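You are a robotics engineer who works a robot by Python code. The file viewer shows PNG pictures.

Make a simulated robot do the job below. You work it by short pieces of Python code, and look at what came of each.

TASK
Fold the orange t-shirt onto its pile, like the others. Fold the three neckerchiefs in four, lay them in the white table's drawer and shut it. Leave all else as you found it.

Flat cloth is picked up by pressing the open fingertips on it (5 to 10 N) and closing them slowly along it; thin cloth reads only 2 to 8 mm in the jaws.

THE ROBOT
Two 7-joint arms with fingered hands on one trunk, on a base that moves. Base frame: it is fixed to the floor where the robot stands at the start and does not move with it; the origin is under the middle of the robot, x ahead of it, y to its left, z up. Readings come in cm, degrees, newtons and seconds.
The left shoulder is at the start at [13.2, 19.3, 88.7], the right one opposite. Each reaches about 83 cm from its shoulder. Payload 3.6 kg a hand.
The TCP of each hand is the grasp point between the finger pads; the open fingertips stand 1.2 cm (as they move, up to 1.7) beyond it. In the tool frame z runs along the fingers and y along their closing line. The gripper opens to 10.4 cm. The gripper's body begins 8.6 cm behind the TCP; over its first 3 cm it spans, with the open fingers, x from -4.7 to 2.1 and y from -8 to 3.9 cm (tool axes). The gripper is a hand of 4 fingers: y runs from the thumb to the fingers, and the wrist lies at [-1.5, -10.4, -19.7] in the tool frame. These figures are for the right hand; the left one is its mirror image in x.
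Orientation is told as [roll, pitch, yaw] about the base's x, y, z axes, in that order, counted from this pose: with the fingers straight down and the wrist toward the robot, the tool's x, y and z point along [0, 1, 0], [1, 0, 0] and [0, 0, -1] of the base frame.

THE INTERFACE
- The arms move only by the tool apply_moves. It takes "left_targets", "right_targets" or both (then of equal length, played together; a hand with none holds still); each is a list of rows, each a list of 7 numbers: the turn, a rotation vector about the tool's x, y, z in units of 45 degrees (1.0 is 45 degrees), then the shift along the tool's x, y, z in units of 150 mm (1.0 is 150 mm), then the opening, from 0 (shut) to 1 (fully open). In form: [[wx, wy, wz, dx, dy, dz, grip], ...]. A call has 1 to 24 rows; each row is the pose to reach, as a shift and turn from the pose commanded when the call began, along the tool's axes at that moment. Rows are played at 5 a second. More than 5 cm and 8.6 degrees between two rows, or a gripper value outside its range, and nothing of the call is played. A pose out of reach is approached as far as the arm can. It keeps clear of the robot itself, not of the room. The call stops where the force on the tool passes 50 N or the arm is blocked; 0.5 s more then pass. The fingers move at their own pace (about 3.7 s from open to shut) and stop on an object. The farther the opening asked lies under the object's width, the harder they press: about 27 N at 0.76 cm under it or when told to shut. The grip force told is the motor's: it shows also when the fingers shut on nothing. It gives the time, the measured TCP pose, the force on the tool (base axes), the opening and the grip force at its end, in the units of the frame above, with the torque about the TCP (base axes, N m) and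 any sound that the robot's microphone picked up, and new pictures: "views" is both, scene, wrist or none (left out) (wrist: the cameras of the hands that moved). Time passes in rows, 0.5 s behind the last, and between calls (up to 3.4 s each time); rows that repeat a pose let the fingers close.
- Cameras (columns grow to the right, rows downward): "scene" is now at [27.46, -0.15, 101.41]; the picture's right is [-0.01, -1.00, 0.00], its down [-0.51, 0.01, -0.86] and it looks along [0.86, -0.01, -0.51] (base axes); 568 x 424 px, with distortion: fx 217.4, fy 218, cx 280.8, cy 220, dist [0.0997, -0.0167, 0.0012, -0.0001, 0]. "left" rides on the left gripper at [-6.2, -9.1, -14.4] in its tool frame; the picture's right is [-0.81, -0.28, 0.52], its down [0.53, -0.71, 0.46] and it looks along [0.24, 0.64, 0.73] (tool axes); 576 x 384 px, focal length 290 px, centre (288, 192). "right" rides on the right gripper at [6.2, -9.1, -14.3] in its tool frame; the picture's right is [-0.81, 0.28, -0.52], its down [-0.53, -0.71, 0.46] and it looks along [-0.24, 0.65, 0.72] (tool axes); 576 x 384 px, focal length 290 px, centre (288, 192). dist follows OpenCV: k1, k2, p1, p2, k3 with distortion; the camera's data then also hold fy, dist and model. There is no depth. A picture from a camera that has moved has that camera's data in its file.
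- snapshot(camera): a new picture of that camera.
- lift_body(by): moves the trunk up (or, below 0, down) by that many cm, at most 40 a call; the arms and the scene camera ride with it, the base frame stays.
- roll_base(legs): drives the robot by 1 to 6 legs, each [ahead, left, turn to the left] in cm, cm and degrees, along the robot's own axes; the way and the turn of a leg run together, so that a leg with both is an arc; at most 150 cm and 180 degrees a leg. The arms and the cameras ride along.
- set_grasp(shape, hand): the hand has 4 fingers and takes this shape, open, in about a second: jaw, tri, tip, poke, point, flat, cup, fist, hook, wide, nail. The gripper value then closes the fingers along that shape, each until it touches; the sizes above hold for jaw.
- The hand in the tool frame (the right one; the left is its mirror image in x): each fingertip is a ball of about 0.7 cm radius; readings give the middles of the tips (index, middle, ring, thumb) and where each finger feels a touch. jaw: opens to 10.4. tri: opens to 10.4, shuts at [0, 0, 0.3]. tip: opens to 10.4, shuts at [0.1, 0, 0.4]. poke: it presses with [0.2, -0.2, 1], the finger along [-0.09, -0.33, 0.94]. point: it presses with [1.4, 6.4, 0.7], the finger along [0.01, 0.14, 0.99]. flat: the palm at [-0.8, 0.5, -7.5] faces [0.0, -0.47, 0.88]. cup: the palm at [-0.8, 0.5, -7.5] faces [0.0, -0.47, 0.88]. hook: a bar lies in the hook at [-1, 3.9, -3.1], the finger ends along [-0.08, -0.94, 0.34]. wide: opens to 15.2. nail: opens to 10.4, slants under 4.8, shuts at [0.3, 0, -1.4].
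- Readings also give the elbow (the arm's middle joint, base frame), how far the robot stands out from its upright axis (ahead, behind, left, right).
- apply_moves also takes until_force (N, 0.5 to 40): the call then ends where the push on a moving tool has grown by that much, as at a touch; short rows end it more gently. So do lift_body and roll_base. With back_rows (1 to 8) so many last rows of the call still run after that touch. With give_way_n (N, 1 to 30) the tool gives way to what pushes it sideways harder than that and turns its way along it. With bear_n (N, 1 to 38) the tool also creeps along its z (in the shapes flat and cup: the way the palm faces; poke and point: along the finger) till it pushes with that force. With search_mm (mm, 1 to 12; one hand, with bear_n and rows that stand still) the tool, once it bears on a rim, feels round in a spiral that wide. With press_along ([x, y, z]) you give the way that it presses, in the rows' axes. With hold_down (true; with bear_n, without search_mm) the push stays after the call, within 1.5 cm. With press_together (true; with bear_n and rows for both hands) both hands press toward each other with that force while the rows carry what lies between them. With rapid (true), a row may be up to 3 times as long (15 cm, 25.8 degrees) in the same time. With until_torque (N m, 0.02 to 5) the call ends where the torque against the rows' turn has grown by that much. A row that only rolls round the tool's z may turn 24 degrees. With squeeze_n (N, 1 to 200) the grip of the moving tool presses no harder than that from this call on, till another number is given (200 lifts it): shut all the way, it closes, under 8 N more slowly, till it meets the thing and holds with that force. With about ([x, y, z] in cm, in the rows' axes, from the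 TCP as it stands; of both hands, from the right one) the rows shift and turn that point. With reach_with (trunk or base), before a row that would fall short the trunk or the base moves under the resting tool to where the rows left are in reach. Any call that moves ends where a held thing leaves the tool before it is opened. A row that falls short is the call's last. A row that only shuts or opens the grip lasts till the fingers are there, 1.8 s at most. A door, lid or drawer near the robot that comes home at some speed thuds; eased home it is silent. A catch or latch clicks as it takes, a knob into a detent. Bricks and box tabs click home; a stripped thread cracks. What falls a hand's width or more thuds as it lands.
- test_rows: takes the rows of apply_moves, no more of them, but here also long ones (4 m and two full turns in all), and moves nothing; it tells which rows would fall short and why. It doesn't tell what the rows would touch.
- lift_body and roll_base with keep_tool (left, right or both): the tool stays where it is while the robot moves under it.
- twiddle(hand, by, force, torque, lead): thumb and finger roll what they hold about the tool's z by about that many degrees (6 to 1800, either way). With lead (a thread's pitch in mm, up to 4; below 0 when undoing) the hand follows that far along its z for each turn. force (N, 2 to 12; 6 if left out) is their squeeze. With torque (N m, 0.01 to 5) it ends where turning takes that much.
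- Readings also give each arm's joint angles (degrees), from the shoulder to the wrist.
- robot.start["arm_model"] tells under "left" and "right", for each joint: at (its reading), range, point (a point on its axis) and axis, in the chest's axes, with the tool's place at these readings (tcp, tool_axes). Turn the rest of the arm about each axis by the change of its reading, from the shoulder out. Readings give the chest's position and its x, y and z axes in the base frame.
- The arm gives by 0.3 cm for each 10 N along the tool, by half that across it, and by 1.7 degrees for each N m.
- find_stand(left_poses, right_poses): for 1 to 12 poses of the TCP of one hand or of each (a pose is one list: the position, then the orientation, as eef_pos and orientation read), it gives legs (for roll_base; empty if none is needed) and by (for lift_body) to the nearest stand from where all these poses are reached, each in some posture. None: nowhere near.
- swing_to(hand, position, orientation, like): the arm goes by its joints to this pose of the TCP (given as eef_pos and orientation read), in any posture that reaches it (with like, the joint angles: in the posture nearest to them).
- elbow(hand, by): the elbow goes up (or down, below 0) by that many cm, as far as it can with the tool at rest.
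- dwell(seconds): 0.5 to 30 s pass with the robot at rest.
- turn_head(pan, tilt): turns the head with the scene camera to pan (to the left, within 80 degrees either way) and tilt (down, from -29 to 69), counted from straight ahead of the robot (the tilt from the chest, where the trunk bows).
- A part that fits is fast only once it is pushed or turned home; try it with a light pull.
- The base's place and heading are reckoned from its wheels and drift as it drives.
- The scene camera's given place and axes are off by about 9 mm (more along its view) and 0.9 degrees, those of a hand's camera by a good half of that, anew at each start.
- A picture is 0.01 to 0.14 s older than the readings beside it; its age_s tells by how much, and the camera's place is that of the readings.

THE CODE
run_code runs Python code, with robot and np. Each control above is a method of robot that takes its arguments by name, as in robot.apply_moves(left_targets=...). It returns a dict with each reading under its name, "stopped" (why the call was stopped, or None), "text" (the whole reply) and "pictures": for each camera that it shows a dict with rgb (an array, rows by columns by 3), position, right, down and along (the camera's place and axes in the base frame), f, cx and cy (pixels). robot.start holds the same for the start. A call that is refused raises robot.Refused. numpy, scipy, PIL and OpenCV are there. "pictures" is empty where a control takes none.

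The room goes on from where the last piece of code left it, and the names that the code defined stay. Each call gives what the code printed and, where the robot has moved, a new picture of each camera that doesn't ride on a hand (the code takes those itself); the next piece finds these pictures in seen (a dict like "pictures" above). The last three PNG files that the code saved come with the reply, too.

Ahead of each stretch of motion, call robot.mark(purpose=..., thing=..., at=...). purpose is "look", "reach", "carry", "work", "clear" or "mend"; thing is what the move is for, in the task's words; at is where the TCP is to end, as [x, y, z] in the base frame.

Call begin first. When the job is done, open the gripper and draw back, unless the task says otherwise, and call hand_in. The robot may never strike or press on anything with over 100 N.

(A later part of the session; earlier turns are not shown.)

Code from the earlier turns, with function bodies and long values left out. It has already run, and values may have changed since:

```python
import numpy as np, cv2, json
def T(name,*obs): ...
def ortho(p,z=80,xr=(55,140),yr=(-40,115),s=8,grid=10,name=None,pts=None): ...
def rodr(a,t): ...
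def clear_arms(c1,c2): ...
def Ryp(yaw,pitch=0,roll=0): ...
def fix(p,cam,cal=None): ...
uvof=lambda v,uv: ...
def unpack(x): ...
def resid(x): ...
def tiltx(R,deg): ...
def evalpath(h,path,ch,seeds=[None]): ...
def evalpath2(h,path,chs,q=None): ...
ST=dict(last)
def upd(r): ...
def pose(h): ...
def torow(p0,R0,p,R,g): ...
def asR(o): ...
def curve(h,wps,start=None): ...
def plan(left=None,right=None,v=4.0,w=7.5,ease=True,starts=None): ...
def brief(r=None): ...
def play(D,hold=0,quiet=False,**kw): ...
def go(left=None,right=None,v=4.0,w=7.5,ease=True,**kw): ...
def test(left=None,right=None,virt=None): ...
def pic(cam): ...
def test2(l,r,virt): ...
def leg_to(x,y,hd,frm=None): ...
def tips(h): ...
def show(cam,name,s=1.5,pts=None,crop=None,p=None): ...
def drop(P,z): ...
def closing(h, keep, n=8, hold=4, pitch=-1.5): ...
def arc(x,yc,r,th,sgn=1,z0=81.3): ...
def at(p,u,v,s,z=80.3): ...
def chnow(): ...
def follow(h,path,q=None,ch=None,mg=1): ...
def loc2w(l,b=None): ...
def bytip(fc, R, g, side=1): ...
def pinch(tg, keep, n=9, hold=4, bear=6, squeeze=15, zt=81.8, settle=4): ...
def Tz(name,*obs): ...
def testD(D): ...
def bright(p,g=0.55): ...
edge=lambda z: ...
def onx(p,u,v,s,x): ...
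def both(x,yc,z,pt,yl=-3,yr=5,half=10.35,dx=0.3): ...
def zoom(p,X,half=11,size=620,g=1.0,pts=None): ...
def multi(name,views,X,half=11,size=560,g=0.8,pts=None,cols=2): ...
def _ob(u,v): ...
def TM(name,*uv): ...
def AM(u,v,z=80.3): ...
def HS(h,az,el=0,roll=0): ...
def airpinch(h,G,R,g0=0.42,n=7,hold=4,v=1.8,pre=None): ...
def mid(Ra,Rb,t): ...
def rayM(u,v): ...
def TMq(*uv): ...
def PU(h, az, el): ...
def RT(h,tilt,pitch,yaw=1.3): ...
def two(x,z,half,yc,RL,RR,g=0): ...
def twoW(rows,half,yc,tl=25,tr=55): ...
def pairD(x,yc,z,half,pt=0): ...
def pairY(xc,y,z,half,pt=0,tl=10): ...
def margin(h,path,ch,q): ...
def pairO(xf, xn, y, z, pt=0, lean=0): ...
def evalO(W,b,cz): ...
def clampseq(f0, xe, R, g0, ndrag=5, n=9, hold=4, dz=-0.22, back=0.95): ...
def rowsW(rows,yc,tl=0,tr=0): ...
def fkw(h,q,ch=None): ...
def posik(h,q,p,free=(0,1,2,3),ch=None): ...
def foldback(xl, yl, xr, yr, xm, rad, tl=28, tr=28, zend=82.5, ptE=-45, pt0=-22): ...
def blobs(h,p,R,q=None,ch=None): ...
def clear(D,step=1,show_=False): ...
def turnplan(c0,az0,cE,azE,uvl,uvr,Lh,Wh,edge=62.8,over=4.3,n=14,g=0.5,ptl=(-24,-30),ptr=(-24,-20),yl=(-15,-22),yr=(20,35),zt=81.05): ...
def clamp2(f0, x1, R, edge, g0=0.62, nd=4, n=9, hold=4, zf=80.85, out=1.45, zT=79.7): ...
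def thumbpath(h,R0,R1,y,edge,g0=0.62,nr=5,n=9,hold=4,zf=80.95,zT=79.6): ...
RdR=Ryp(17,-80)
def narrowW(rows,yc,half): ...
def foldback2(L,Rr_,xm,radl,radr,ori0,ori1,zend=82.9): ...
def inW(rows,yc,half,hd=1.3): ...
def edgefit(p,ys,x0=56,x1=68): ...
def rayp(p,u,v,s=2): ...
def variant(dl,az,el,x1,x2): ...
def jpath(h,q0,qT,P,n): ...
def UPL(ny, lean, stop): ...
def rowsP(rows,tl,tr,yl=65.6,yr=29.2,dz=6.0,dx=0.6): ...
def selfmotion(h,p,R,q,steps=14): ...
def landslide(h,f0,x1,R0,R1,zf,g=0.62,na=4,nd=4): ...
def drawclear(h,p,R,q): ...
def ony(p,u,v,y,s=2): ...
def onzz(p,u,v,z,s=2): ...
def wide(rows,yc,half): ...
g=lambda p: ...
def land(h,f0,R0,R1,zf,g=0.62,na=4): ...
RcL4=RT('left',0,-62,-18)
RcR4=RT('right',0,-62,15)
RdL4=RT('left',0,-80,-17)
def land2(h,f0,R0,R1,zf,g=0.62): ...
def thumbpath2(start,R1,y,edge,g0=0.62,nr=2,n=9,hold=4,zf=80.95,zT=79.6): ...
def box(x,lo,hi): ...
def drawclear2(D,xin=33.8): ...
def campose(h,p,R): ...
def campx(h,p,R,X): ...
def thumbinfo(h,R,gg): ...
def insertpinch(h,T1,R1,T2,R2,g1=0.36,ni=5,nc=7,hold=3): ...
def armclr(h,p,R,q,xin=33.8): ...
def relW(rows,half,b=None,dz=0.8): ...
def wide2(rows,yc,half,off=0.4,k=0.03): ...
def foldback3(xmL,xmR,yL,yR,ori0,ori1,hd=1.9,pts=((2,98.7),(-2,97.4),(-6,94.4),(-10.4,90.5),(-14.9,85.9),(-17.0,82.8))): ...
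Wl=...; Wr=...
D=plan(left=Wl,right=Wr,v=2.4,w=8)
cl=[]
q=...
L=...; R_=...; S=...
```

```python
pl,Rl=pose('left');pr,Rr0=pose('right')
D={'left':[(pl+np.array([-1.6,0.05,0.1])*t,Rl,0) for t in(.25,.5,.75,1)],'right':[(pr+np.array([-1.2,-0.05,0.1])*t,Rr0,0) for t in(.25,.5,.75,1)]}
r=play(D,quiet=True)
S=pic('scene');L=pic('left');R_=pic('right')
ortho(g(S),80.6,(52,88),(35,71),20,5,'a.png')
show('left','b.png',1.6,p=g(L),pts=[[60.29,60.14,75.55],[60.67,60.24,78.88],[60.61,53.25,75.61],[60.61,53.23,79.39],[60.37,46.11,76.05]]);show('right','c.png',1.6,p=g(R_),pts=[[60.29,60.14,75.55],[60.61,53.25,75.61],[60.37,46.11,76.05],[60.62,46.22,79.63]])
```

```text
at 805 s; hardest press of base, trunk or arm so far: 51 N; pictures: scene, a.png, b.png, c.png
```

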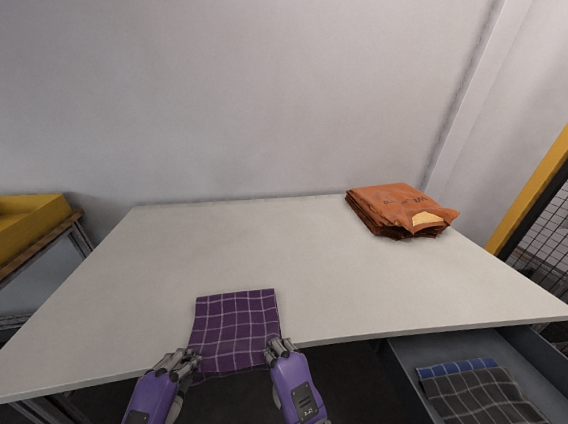

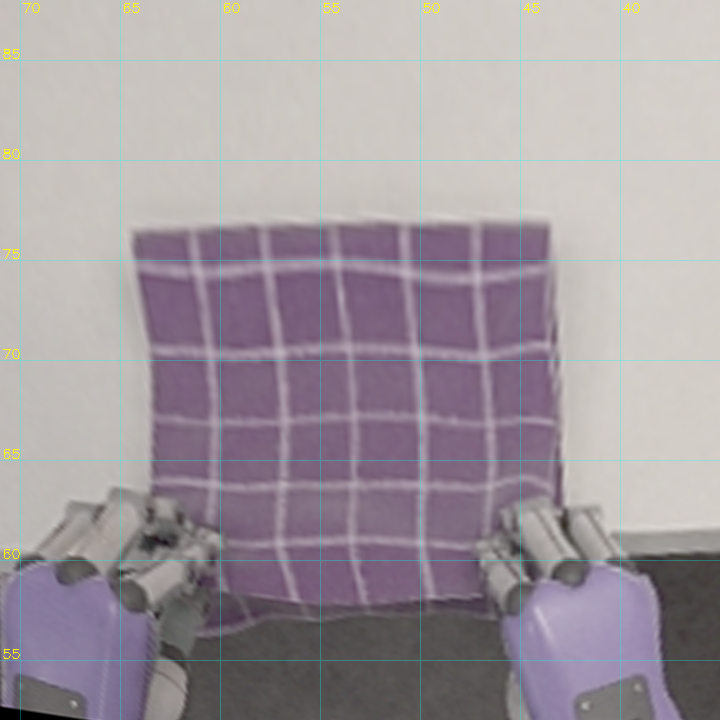

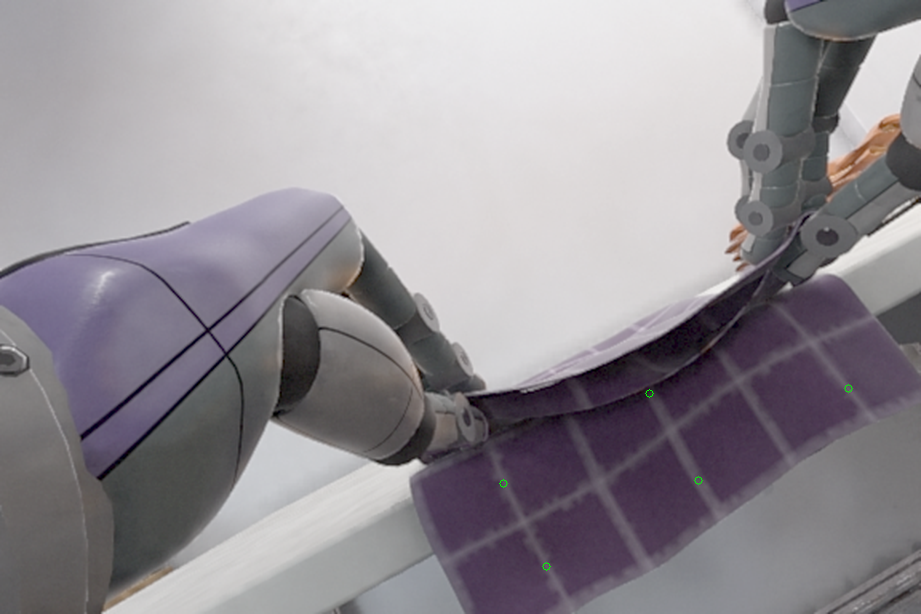

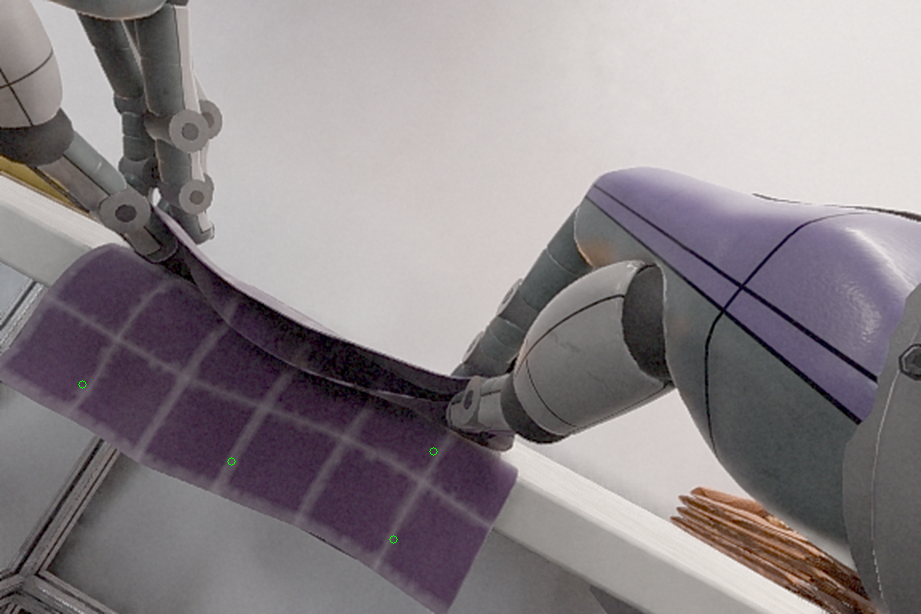

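```python
Wl,Wr=inW([(62,85.8,-55,8,13),(67,90.8,-45,12,12),(73,95.6,-35,16,11),(80,99,-26,19,10),(86.9,100.1,-20,20,10)],53.2,7.2,hd=0)
Wr[-1][0][0]+=0.4
D=plan(Wl,Wr,v=2.8,w=8)
if testD(D):
    robot.mark(purpose='mend',thing='purple neckerchief (second fold)',at=np.round(Wr[-1][0],1).tolist())
    r=play(D,hold=1)
    S=pic('scene')
    show('scene','a.png',4,p=g(S),crop=(130,170,370,410));ortho(g(S),80.3,(52,95),(30,76),16,5,'b.png')
```

```text
['every row is in reach']
t 808.3 stop: None base [15.88, 47.52, 2.0] chest [20.93, 47.81, 117.95]
  l [86.92, 60.48, 100.17] [-20.0, -20.3, -9.9] F [-0.6, -1.3, 0.8] w 0.0 14.0 q [82.4, 22.8, -28.8, 76.4, 49.4, -57.6, 13.7]
  r [87.19, 46.19, 100.22] [20.0, -20.1, 10.3] F [1.3, -0.7, -1.0] w 0.0 13.9 q [92.0, 25.4, -52.4, 78.7, 44.8, -50.0, 39.2]
   > left joints allow a turn about the tool's z of: [60.0, -110.0]
   > right joints allow a turn about the tool's z of: [100.0, -70.0]
   > hardest press of base, trunk or arm so far: 51 N
   > stops so far: 1
at 808 s; hardest press of base, trunk or arm so far: 51 N; pictures: scene, a.png, b.png
```

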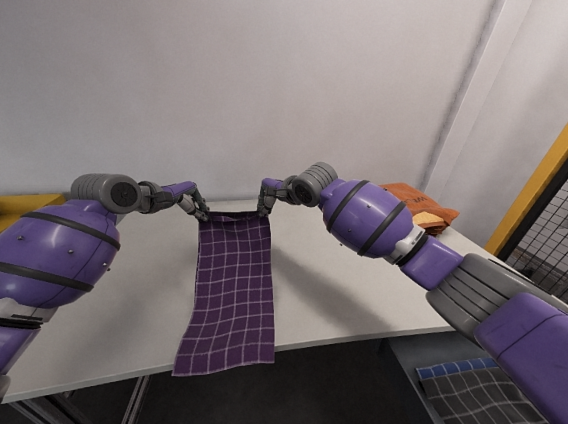

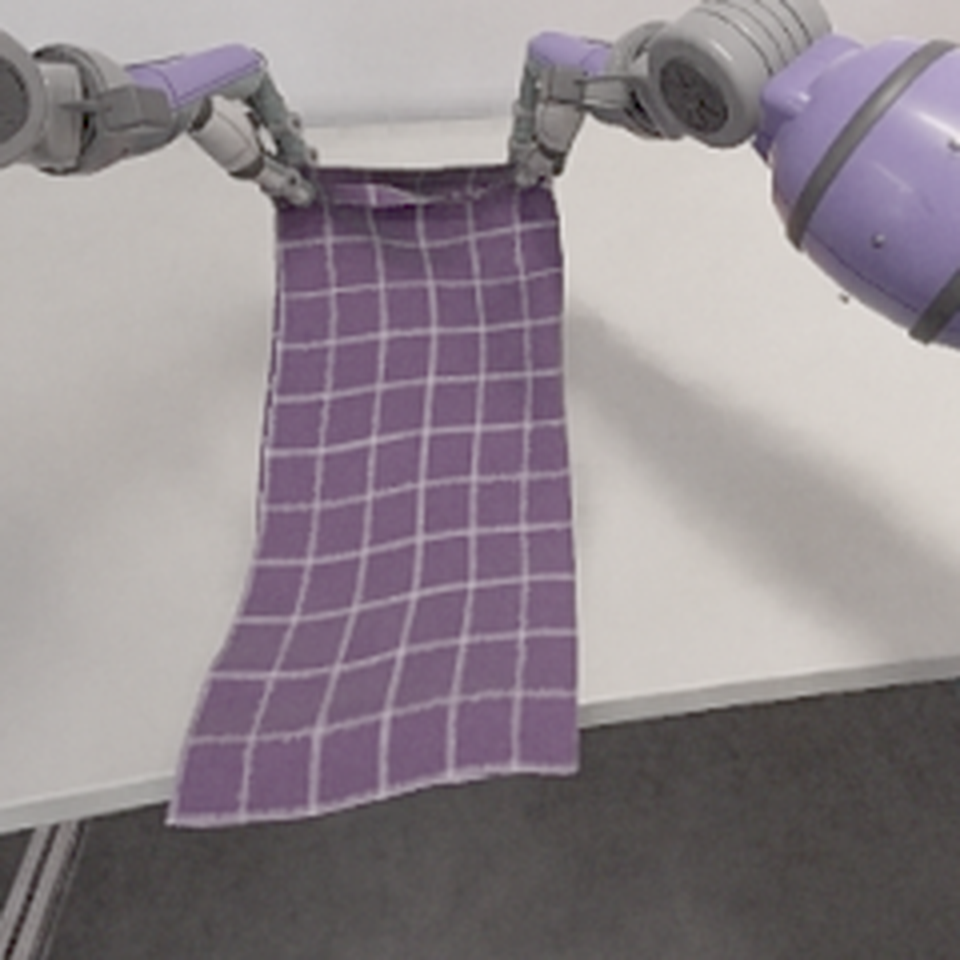

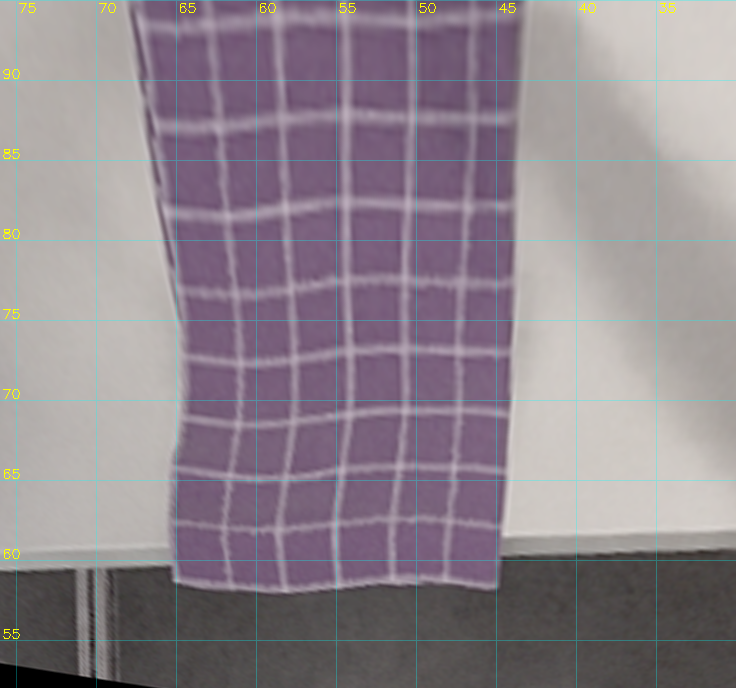

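```python
Wl,Wr=foldback3(79.0,79.2,62.1,47.6,(-22,20,10),(-60,6,14),hd=1.0,pts=((2.5,98.0),(-2.6,97.3),(-8.7,94.0),(-13.2,89.9),(-16.1,85.7),(-17.7,82.5)))
for W,h in((Wl,'left'),(Wr,'right')):
    y0=pose(h)[0][1];ye=W[-1][0][1]
    for w,k in zip(W,(0.2,0.35,0.55,0.75,0.92,1)): w[0][1]=y0+(ye-y0)*k
D=plan(left=Wl,right=Wr,v=2.4,w=8)
q=np.array(ST['right_joint angles']);cl=[]
for x in D['right']:
    c,q,P=drawclear('right',x[0],x[1],q);cl.append(c)
print(min(cl))
if min(cl)>2.5 and testD(D):
    robot.mark(purpose='work',thing='purple neckerchief (second fold)',at=np.round(Wr[-1][0],1).tolist())
    r=play(D,hold=1)
    S=pic('scene');L=pic('left');R_=pic('right')
    ortho(g(S),80.6,(52,88),(37,73),20,5,'a.png')
    show('left','b.png',1.6,p=g(L));show('right','c.png',1.6,p=g(R_))
```

```text
6.1
['every row is in reach']
t 812.3 stop: None base [15.89, 47.52, 2.0] chest [20.97, 47.82, 117.86]
  l [61.19, 62.12, 82.55] [-5.5, -59.8, -13.6] F [-1.2, -1.7, 1.8] w 0.0 13.8 q [5.1, 20.5, -10.6, 111.9, 0.0, 12.4, 17.0]
  r [61.6, 47.61, 82.4] [6.0, -60.0, 14.9] F [1.5, -0.7, -0.7] w 0.0 13.9 q [22.3, 26.5, -46.4, 109.4, -95.9, -33.7, 111.6]
   > left joints allow a turn about the tool's z of: [260.0, -30.0]
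   > right joints allow a turn about the tool's z of: [60.0, -280.0]
   > hardest press of base, trunk or arm so far: 51 N
   > stops so far: 1
at 813 s; hardest press of base, trunk or arm so far: 51 N; pictures: scene, a.png, b.png, c.png
```

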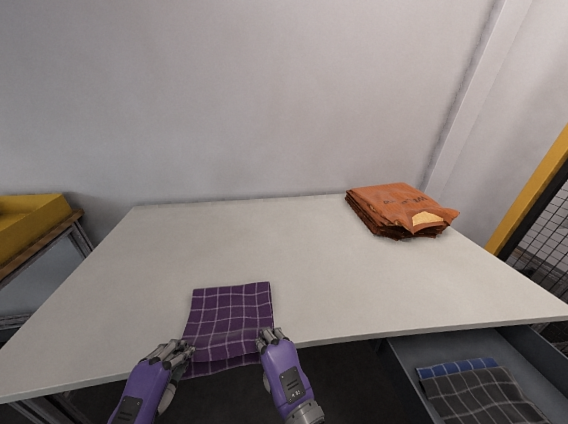

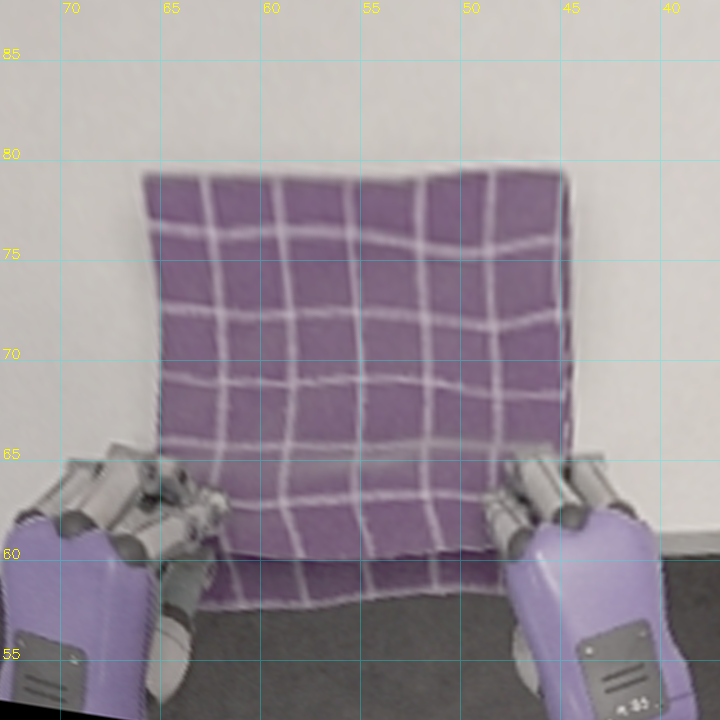

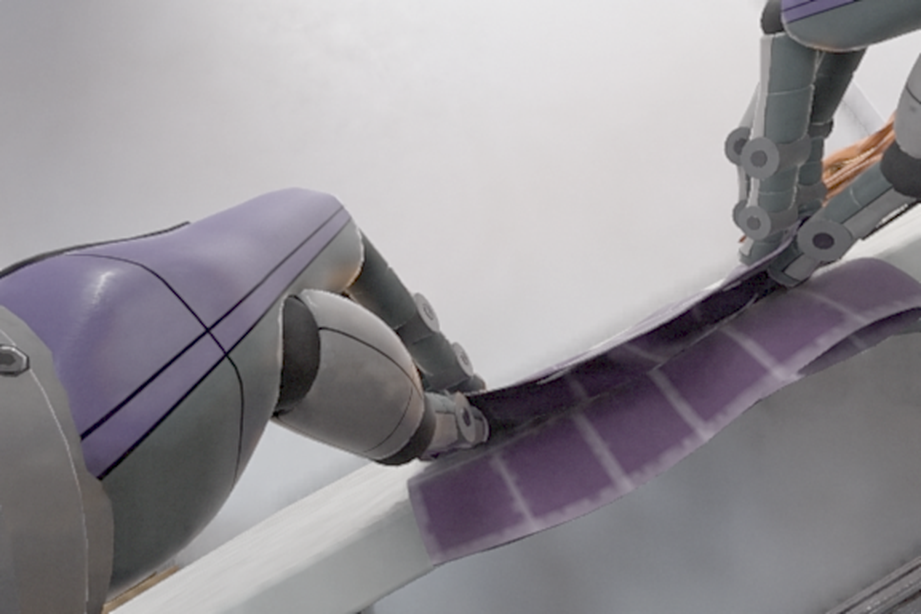

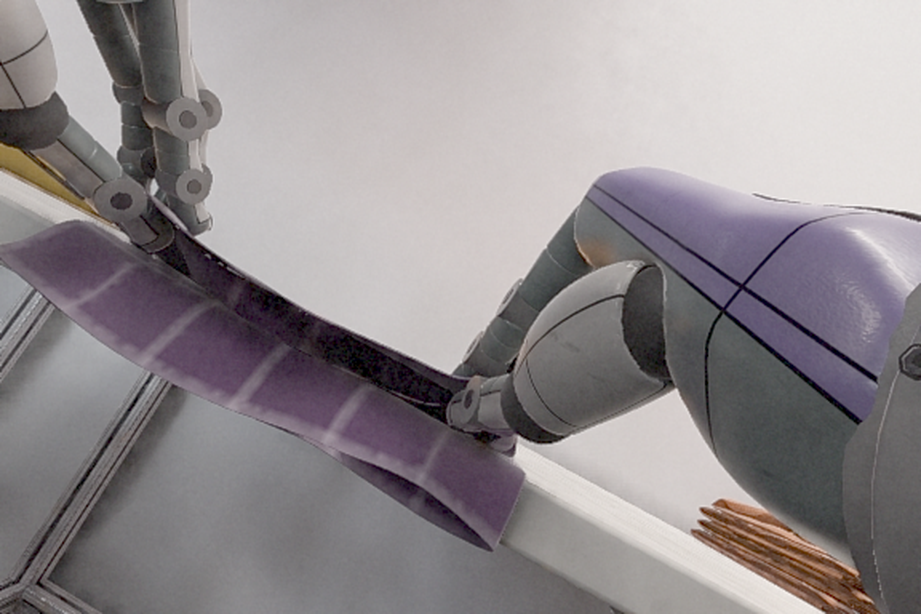

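```python
D={}
for h,R1,dy in(('left',RcL4,0.0),('right',RcR4,0.0)):
    p,R0=pose(h);F=p+R0@np.array([0,.72,.4]);seq=[]
    for i in range(12):
        t=(i+1)/12;gg=0.62*t;Rm=mid(R0,R1,t)
        f=F+np.array([-2.2*np.clip((t-0.08)*2.4,0,1),dy*max(0,2*t-1),0.5*min(1,t*5)-0.4*t])
        seq.append((bytip(f,Rm,gg),Rm,gg))
    D[h]=seq
print(np.array([(p+R@[0,-(gg*5.2+.72),.3])[[0,2]] for p,R,gg in D['left']]).round(1).tolist())
if testD(D):
    robot.mark(purpose='reach',thing='purple neckerchief (folded, all four layers)',at=np.round(D['right'][-1][0],1).tolist())
    r=play(D)
    S=pic('scene');L=pic('left');R_=pic('right')
    ortho(g(S),80.6,(52,88),(37,73),20,5,'a.png')
    show('left','b.png',1.6,p=g(L));show('right','c.png',1.6,p=g(R_));print(tips('left').round(1),tips('right').round(1))
```

```text
[[60.8, 81.5], [60.1, 81.2], [59.4, 80.8], [58.7, 80.3], [58.1, 79.8], [57.4, 79.2], [57.2, 78.7], [56.9, 78.2], [56.7, 77.7], [56.5, 77.2], [56.3, 76.7], [56.1, 76.2]]
['every row is in reach']
t 815.4 stop: None base [15.89, 47.52, 2.0] chest [20.97, 47.81, 117.85]
  l [57.61, 62.58, 79.85] [-0.6, -62.0, -17.4] F [-1.2, -1.7, 2.1] w 6.23 0.2 q [-0.5, 18.5, -9.3, 108.0, -1.8, 23.2, 13.6]
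  r [57.92, 47.25, 79.65] [0.5, -61.9, 14.7] F [1.9, -1.2, -0.8] w 6.19 0.1 q [18.2, 25.1, -50.7, 105.2, -106.9, -44.4, 115.4]
   > left joints allow a turn about the tool's z of: [90.0, -30.0]
   > right joints allow a turn about the tool's z of: [50.0, -50.0]
   > hardest press of base, trunk or arm so far: 51 N
   > stops so far: 1
[[59.5 61.4 83. ]
 [60.  63.  83.1]
 [60.2 64.7 83.3]
 [56.  63.1 76.2]] [[59.9 48.4 82.9]
 [60.4 46.8 82.9]
 [60.4 45.  83.2]
 [56.4 46.8 76. ]]
at 815 s; hardest press of base, trunk or arm so far: 51 N; pictures: scene, a.png, b.png, c.png
```

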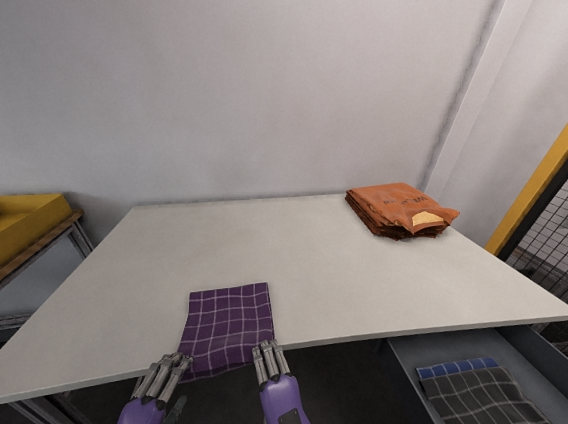

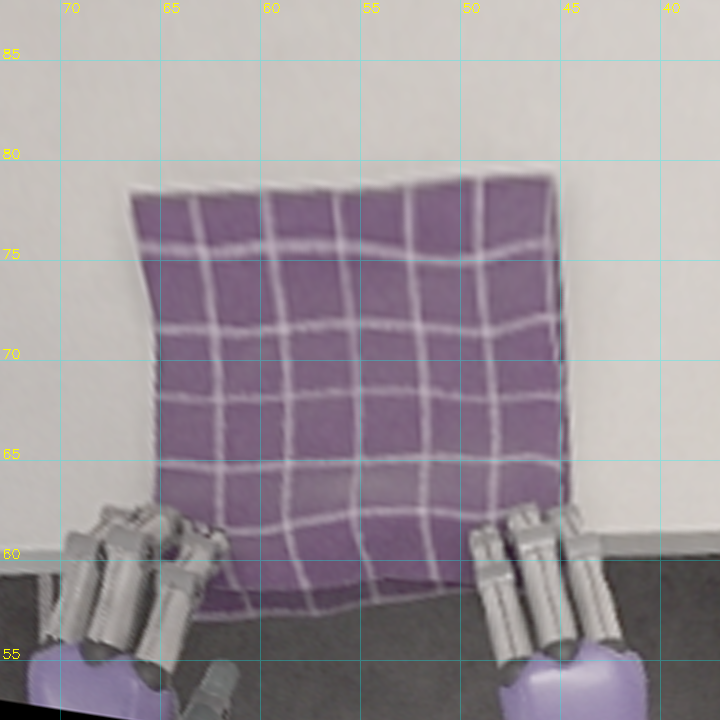

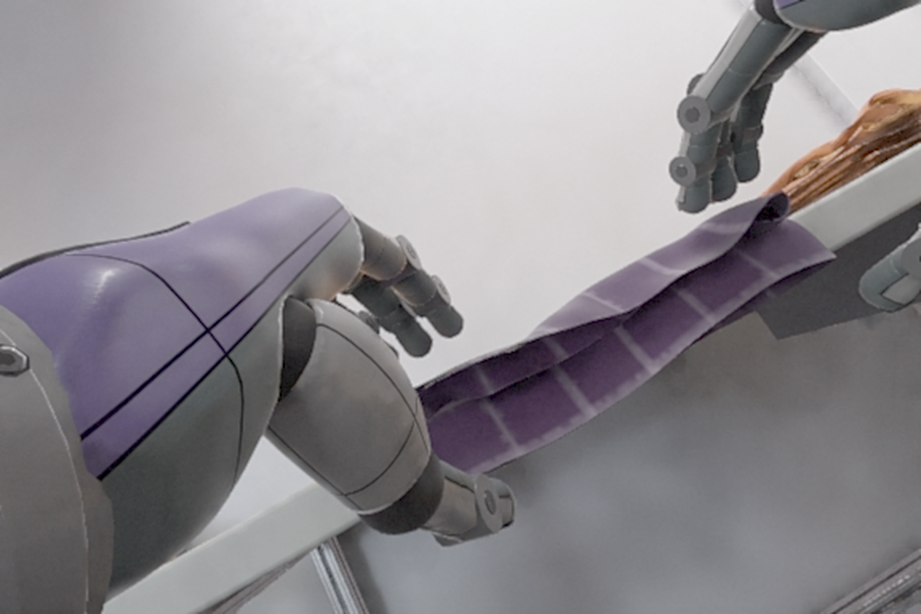

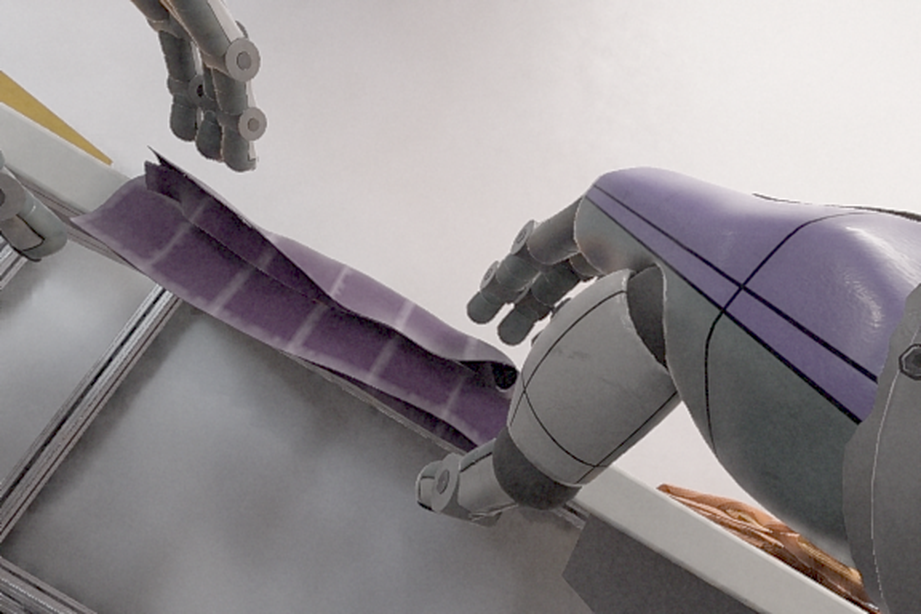

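```python
eL,eR=61.05,61.45;yL,yR=62.3,47.6
def land3(h,f0,R0,R1,zf,g=0.62):
    p,R_=pose(h);F=p+R_@np.array([0,g*5.2+.72,.4]);seq=[];f=np.array([*f0,zf])
    for tx,dz,tr in((0.35,2.1,0.45),(0.8,1.7,0.8),(1,0.8,0.95),(1,0,1)):
        Rm=mid(R0,R1,tr);P=F+(f-F)*tx;P[2]=zf+dz;seq.append((bytip(P,Rm,g),Rm,g))
    return seq
R1L=mid(RcL4,RdL4,.7);R1R=mid(RcR4,RdR,.7)
D={'left':land3('left',(eL+0.9,yL-0.4),RcL4,R1L,81.0),'right':land3('right',(eR+0.9,yR+0.3),RcR4,R1R,81.15)}
D['left']+=thumbpath2(D['left'][-1],RdL4,yL,eL,zf=80.95);D['right']+=thumbpath2(D['right'][-1],RdR,yR,eR,zf=81.1)
print(np.array([(p+R@[0,-(gg*5.2+.72),.3]) for p,R,gg in D['left'][:7]]).round(1).tolist())
q=np.array(ST['right_joint angles']);cl=[]
for x in D['right']:
    c,q,P=drawclear('right',x[0],x[1],q);cl.append(c)
print(cl,[float(x[0]) for x in clear(D,3)])
if min(cl)>2.3 and testD(D):
    r=play(D,squeeze_n=15)
    S=pic('scene');L=pic('left');R_=pic('right')
    ortho(g(S),80.6,(52,88),(37,73),20,5,'a.png')
    show('left','b.png',1.6,p=g(L));show('right','c.png',1.6,p=g(R_));print(tips('left').round(1),tips('right').round(1))
```

```text
[[57.6, 62.9, 75.8], [59.1, 62.7, 75.2], [59.8, 62.6, 74.2], [59.9, 62.6, 73.4], [60.2, 62.4, 73.3], [60.6, 62.3, 73.2], [60.7, 62.3, 74.0]]
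[5.8, 4.8, 4.5, 4.4, 4.4, 4.4, 4.4, 4.4, 4.4, 4.4, 4.3, 4.3, 4.3, 4.3, 4.4, 4.4, 4.4, 4.4, 4.4] [7.2, 6.8, 6.2, 6.3, 6.4, 6.5, 6.5]
['every row is in reach']
t 819.7 stop: None base [15.89, 47.52, 2.0] chest [20.9, 47.81, 117.86]
  l [59.52, 62.39, 80.55] [0.9, -80.3, -17.6] F [-0.9, -1.6, 5.7] w 0.0 15.1 q [8.5, 12.3, -9.6, 89.1, -1.5, 50.2, 10.6]
  r [59.86, 47.54, 80.61] [-1.8, -80.5, 18.3] F [0.5, -2.4, 5.0] w 0.0 15.1 q [29.2, 23.0, -59.2, 86.2, -125.9, -63.9, 137.2]
   > left_mean force: [-1.19, -1.73, 4.93]
   > right_mean force: [0.86, -1.18, 1.38]
   > left joints allow a turn about the tool's z of: [110.0, -40.0]
   > right joints allow a turn about the tool's z of: [90.0, -140.0]
   > hardest press of base, trunk or arm so far: 51 N
   > stops so far: 1
[[59.8 61.4 80.8]
 [60.5 63.2 81. ]
 [60.5 65.2 80.8]
 [59.8 62.2 79.5]] [[60.1 48.4 80.9]
 [60.8 46.6 81.1]
 [60.7 45.  80.6]
 [60.2 47.7 79.5]]
at 820 s; hardest press of base, trunk or arm so far: 51 N; pictures: scene, a.png, b.png, c.png
```

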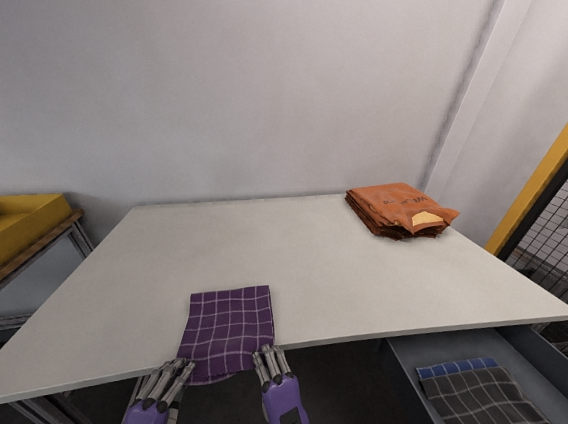

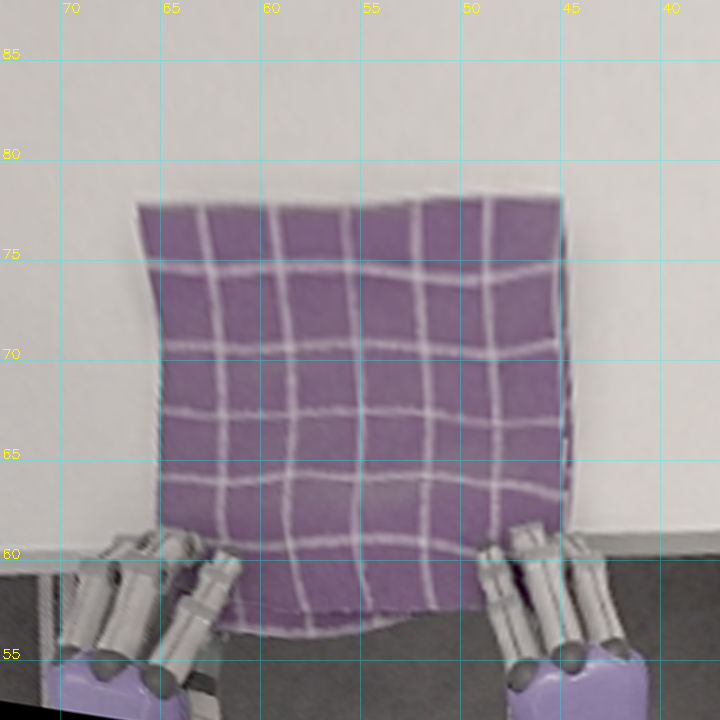

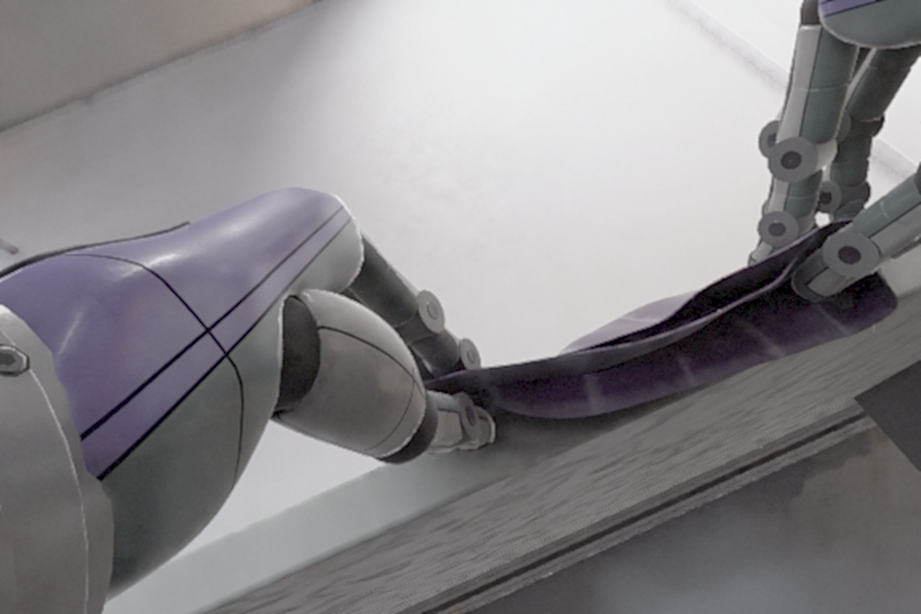

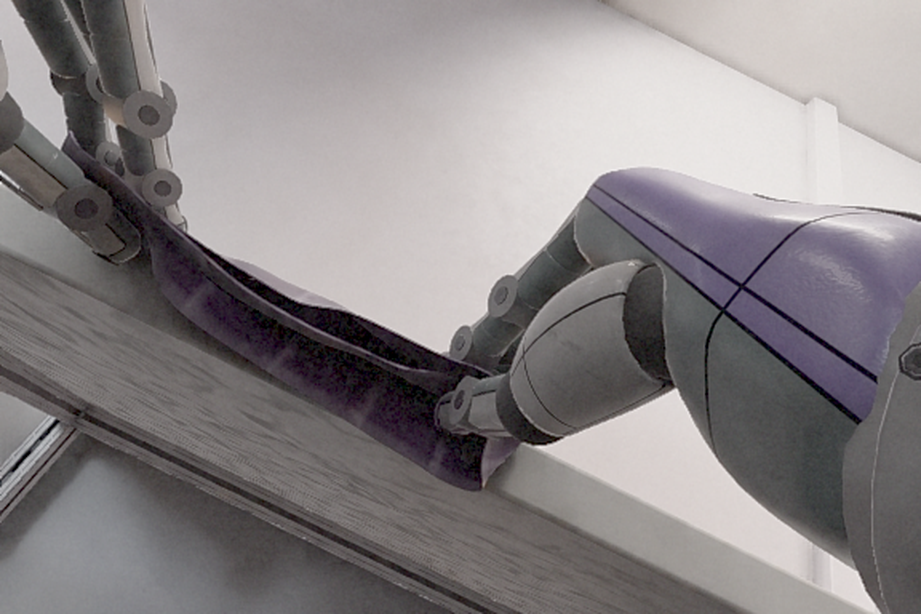

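```python
Wl,Wr=inW([(59.8,82.4,-78,1,17),(62.5,91,-66,5,16),(63,99,-53,8,14)],54.6,7.35)
D=plan(Wl,Wr,v=2.4)
print([float(x[0]) for x in clear(D,2)])
q=np.array(ST['right_joint angles']);cl=[]
for x in D['right']:
    c,q,P=drawclear('right',x[0],x[1],q);cl.append(c)
if min(cl)>2.3 and testD(D):
    robot.mark(purpose='carry',thing='purple neckerchief',at=np.round(Wr[-1][0],1).tolist())
    r=play(D)
    S=pic('scene');L=pic('left');R_=pic('right')
    show('scene','a.png',4,p=g(S),crop=(110,220,350,424))
    show('left','b.png',1.6,p=g(L));show('right','c.png',1.6,p=g(R_))
```

```text
[6.8, 8.0, 9.0, 9.4, 9.5]
['every row is in reach']
t 822.3 stop: None base [15.88, 47.52, 2.0] chest [20.97, 47.81, 117.85]
  l [62.95, 62.32, 98.79] [-8.4, -52.6, -12.6] F [-1.1, -2.0, 1.5] w 0.0 14.8 q [17.2, 32.6, -6.8, 140.8, 11.5, -31.2, 25.6]
  r [63.38, 47.69, 98.75] [8.0, -52.8, 15.4] F [1.5, -0.1, -0.8] w 0.0 15.2 q [40.0, 31.7, -45.2, 138.8, -28.8, -51.7, 57.0]
   > left joints allow a turn about the tool's z of: [50.0, -20.0]
   > right joints allow a turn about the tool's z of: [70.0, -110.0]
   > hardest press of base, trunk or arm so far: 51 N
   > stops so far: 1
at 823 s; hardest press of base, trunk or arm so far: 51 N; pictures: scene, a.png, b.png, c.png
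```

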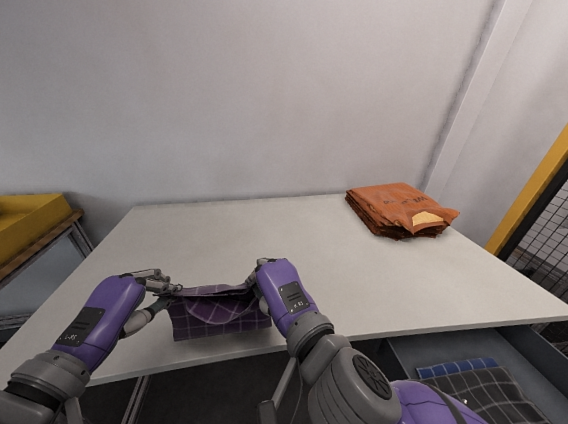

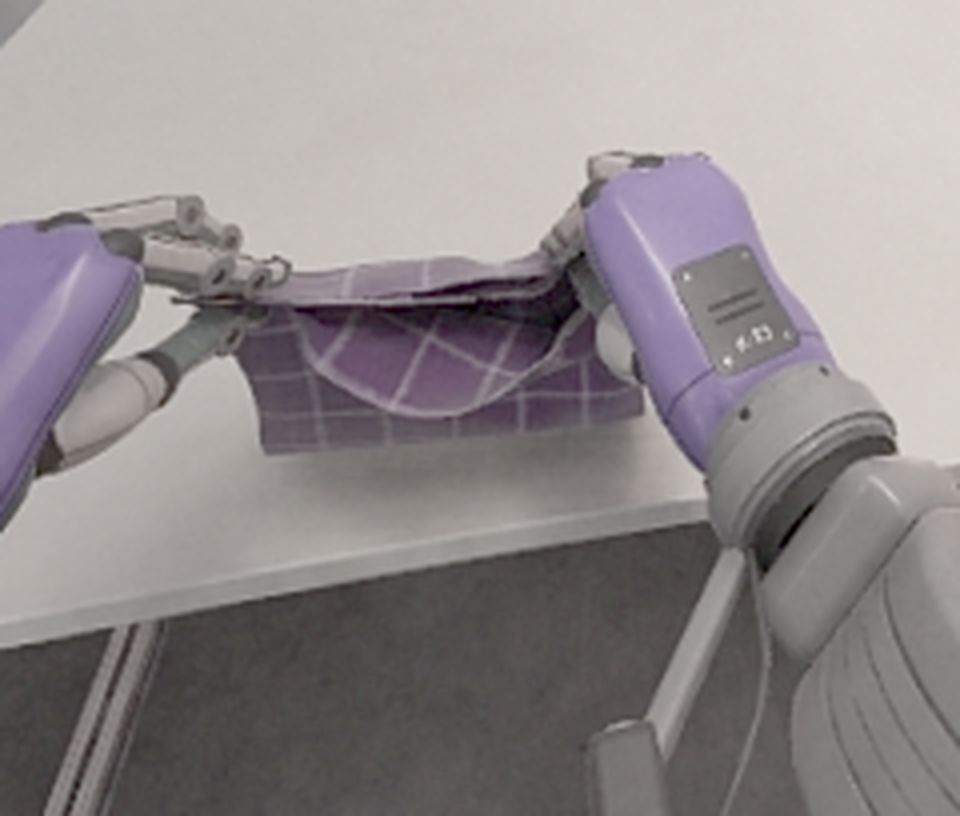

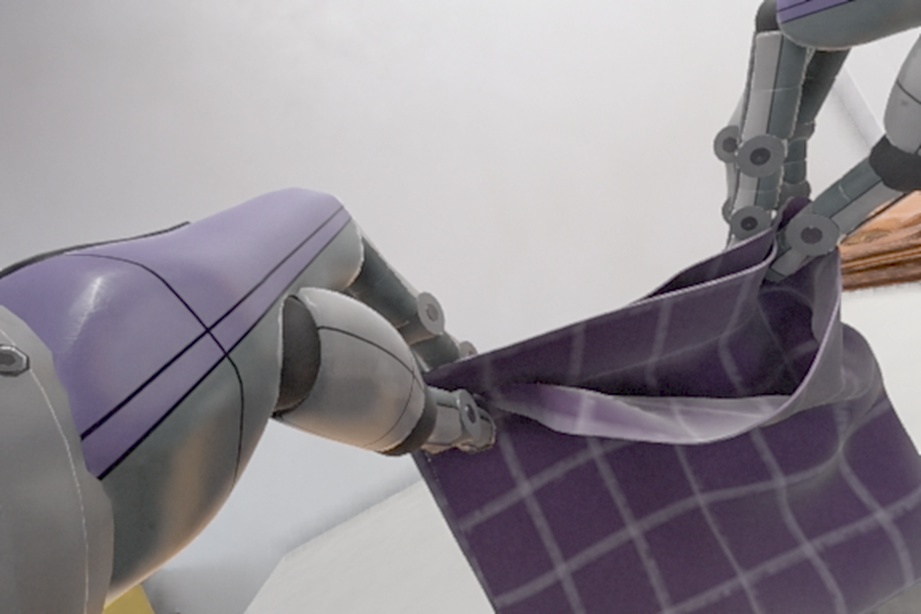

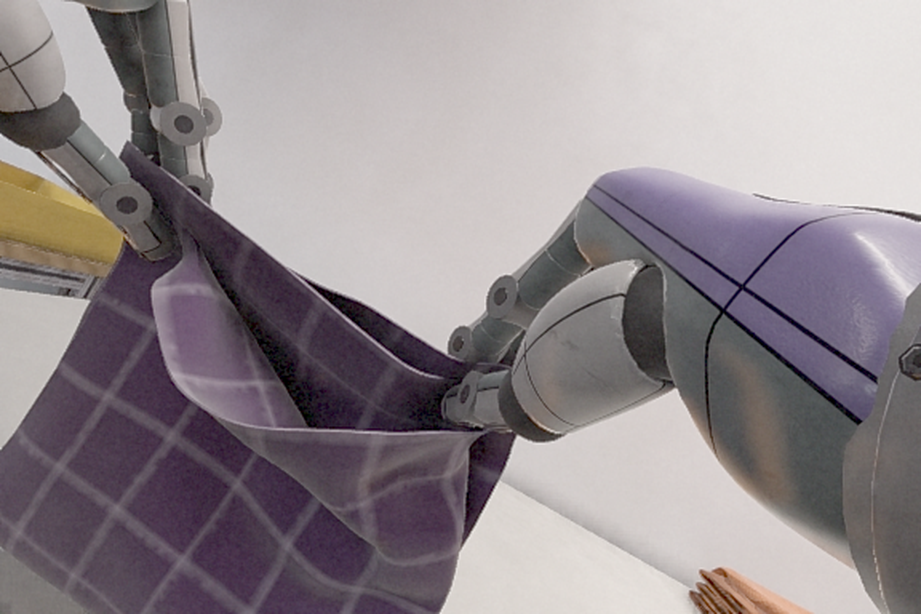

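```python
Wl,Wr=inW([(70,99.8,-48,9,14),(75.5,97.2,-46,9,14),(71,93,-52,8,14),(65.5,88,-62,5,15),(61,83.6,-73,2,16),(58.6,81.0,-79,1,16)],54.6,7.35)
D=plan(Wl,Wr,v=2.8)
q=np.array(ST['right_joint angles']);cl=[]
for x in D['right']:
    c,q,P=drawclear('right',x[0],x[1],q);cl.append(c)
print(min(cl),[float(x[0]) for x in clear(D,2)])
if min(cl)>2.3 and testD(D):
    robot.mark(purpose='mend',thing='purple neckerchief (lowest layer missed by the right thumb)',at=np.round(Wr[-1][0],1).tolist())
    r=play(D)
    S=pic('scene');L=pic('left');R_=pic('right')
    ortho(g(S),80.6,(52,88),(37,73),20,5,'a.png')
    show('left','b.png',1.6,p=g(L));show('right','c.png',1.6,p=g(R_))
```

```text
4.9 [9.6, 9.9, 9.9, 9.6, 9.1, 8.4, 7.4, 6.4]
['every row is in reach']
t 828.9 stop: None base [15.89, 47.52, 2.0] chest [20.97, 47.81, 117.86]
  l [58.42, 62.29, 80.97] [0.7, -79.0, -16.2] F [-1.3, -1.9, 2.5] w 0.0 14.7 q [5.4, 12.6, -9.9, 93.3, 0.3, 47.6, 7.9]
  r [58.69, 47.55, 80.99] [0.5, -78.8, 17.9] F [1.4, -0.9, -0.4] w 0.0 14.9 q [24.7, 23.7, -54.8, 90.8, -129.2, -58.6, 138.6]
   > left joints allow a turn about the tool's z of: [110.0, -40.0]
   > right joints allow a turn about the tool's z of: [80.0, -140.0]
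   > hardest press of base, trunk or arm so far: 51 N
   > stops so far: 1
at 829 s; hardest press of base, trunk or arm so far: 51 N; pictures: scene, a.png, b.png, c.png
```

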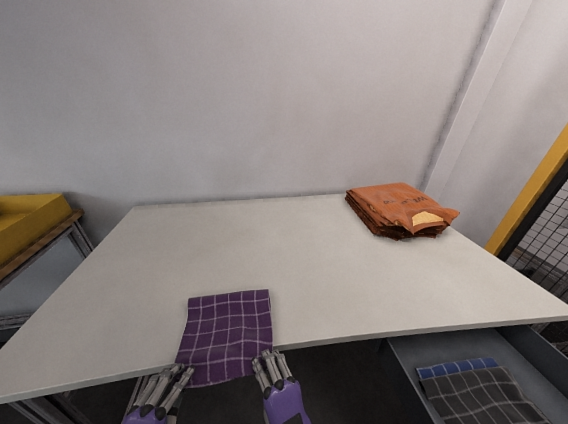

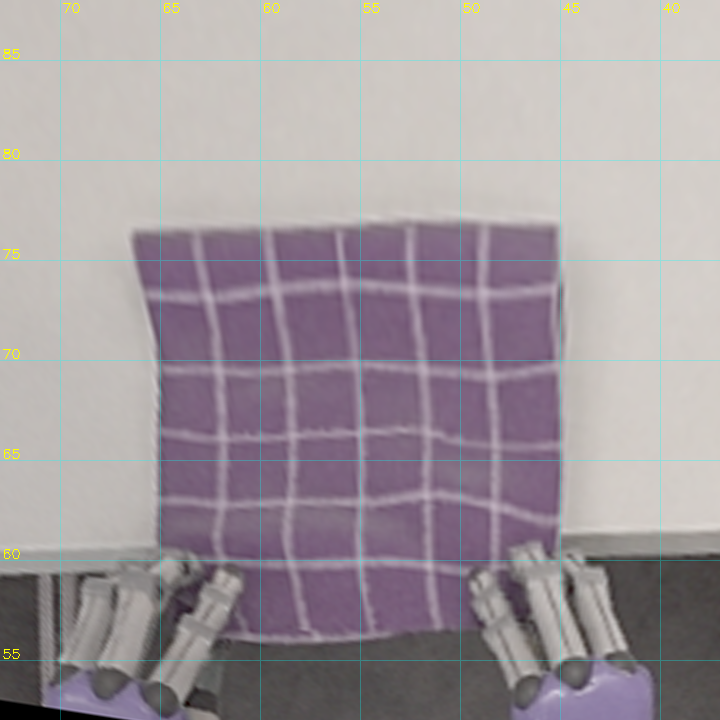

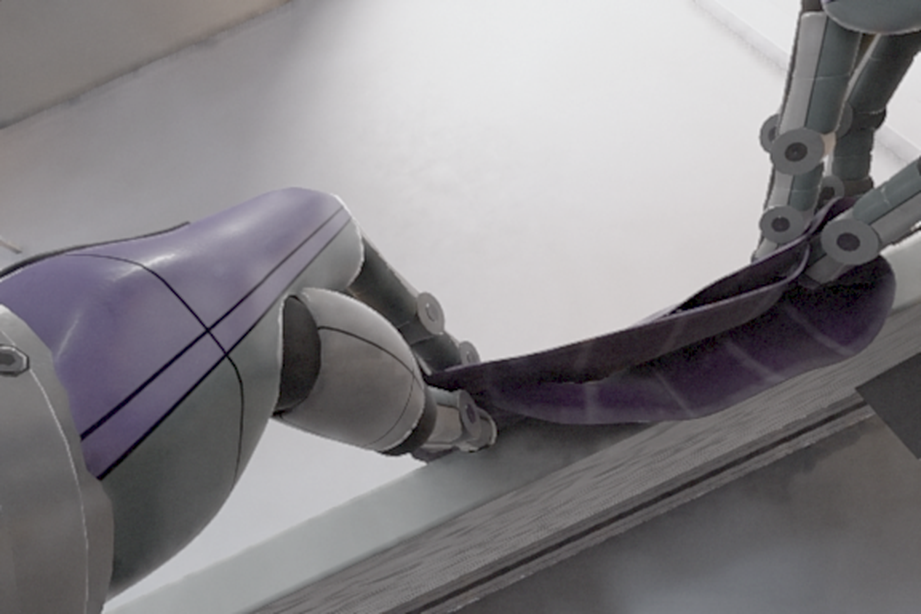

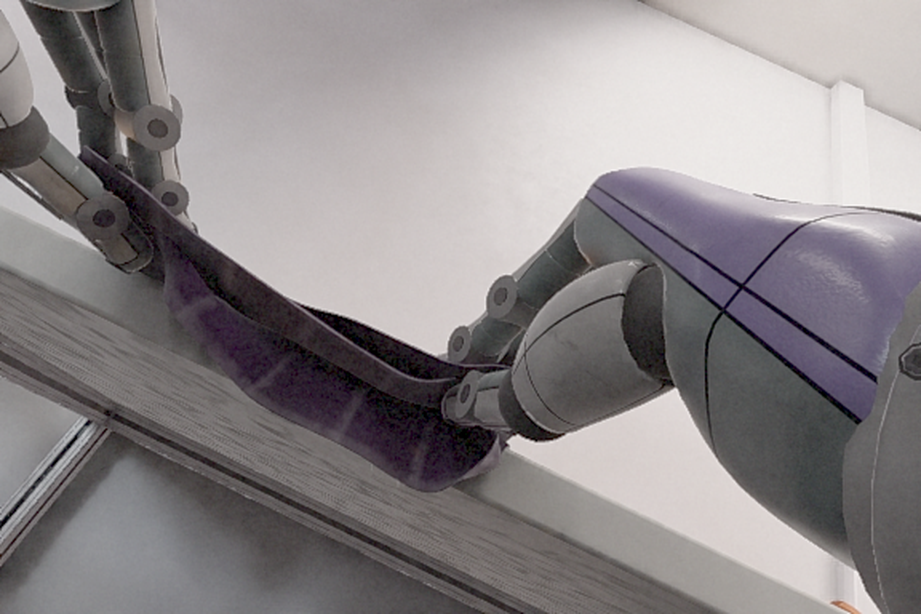

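```python
T('h1',(L,852,355,1.6),(R_,415,485,1.6));T('h2',(L,782,381,1.6),(R_,338,443,1.6));T('h3',(L,690,417,1.6),(R_,250,392,1.6))
multi('a.png',[g(L),g(R_)],[60.3,48.5,78.5],half=5.5,size=700,g=0.7,pts=[[61.5,y,z] for y in(46,48,50) for z in(77,80)])
```

```text
h1 [60.51 48.03 76.91] [0.14 0.14]
h2 [59.59 51.25 76.99] [0.11 0.11]
h3 [59.16 54.9  77.19] [0.16 0.16]
at 829 s; hardest press of base, trunk or arm so far: 51 N; pictures: a.png
```

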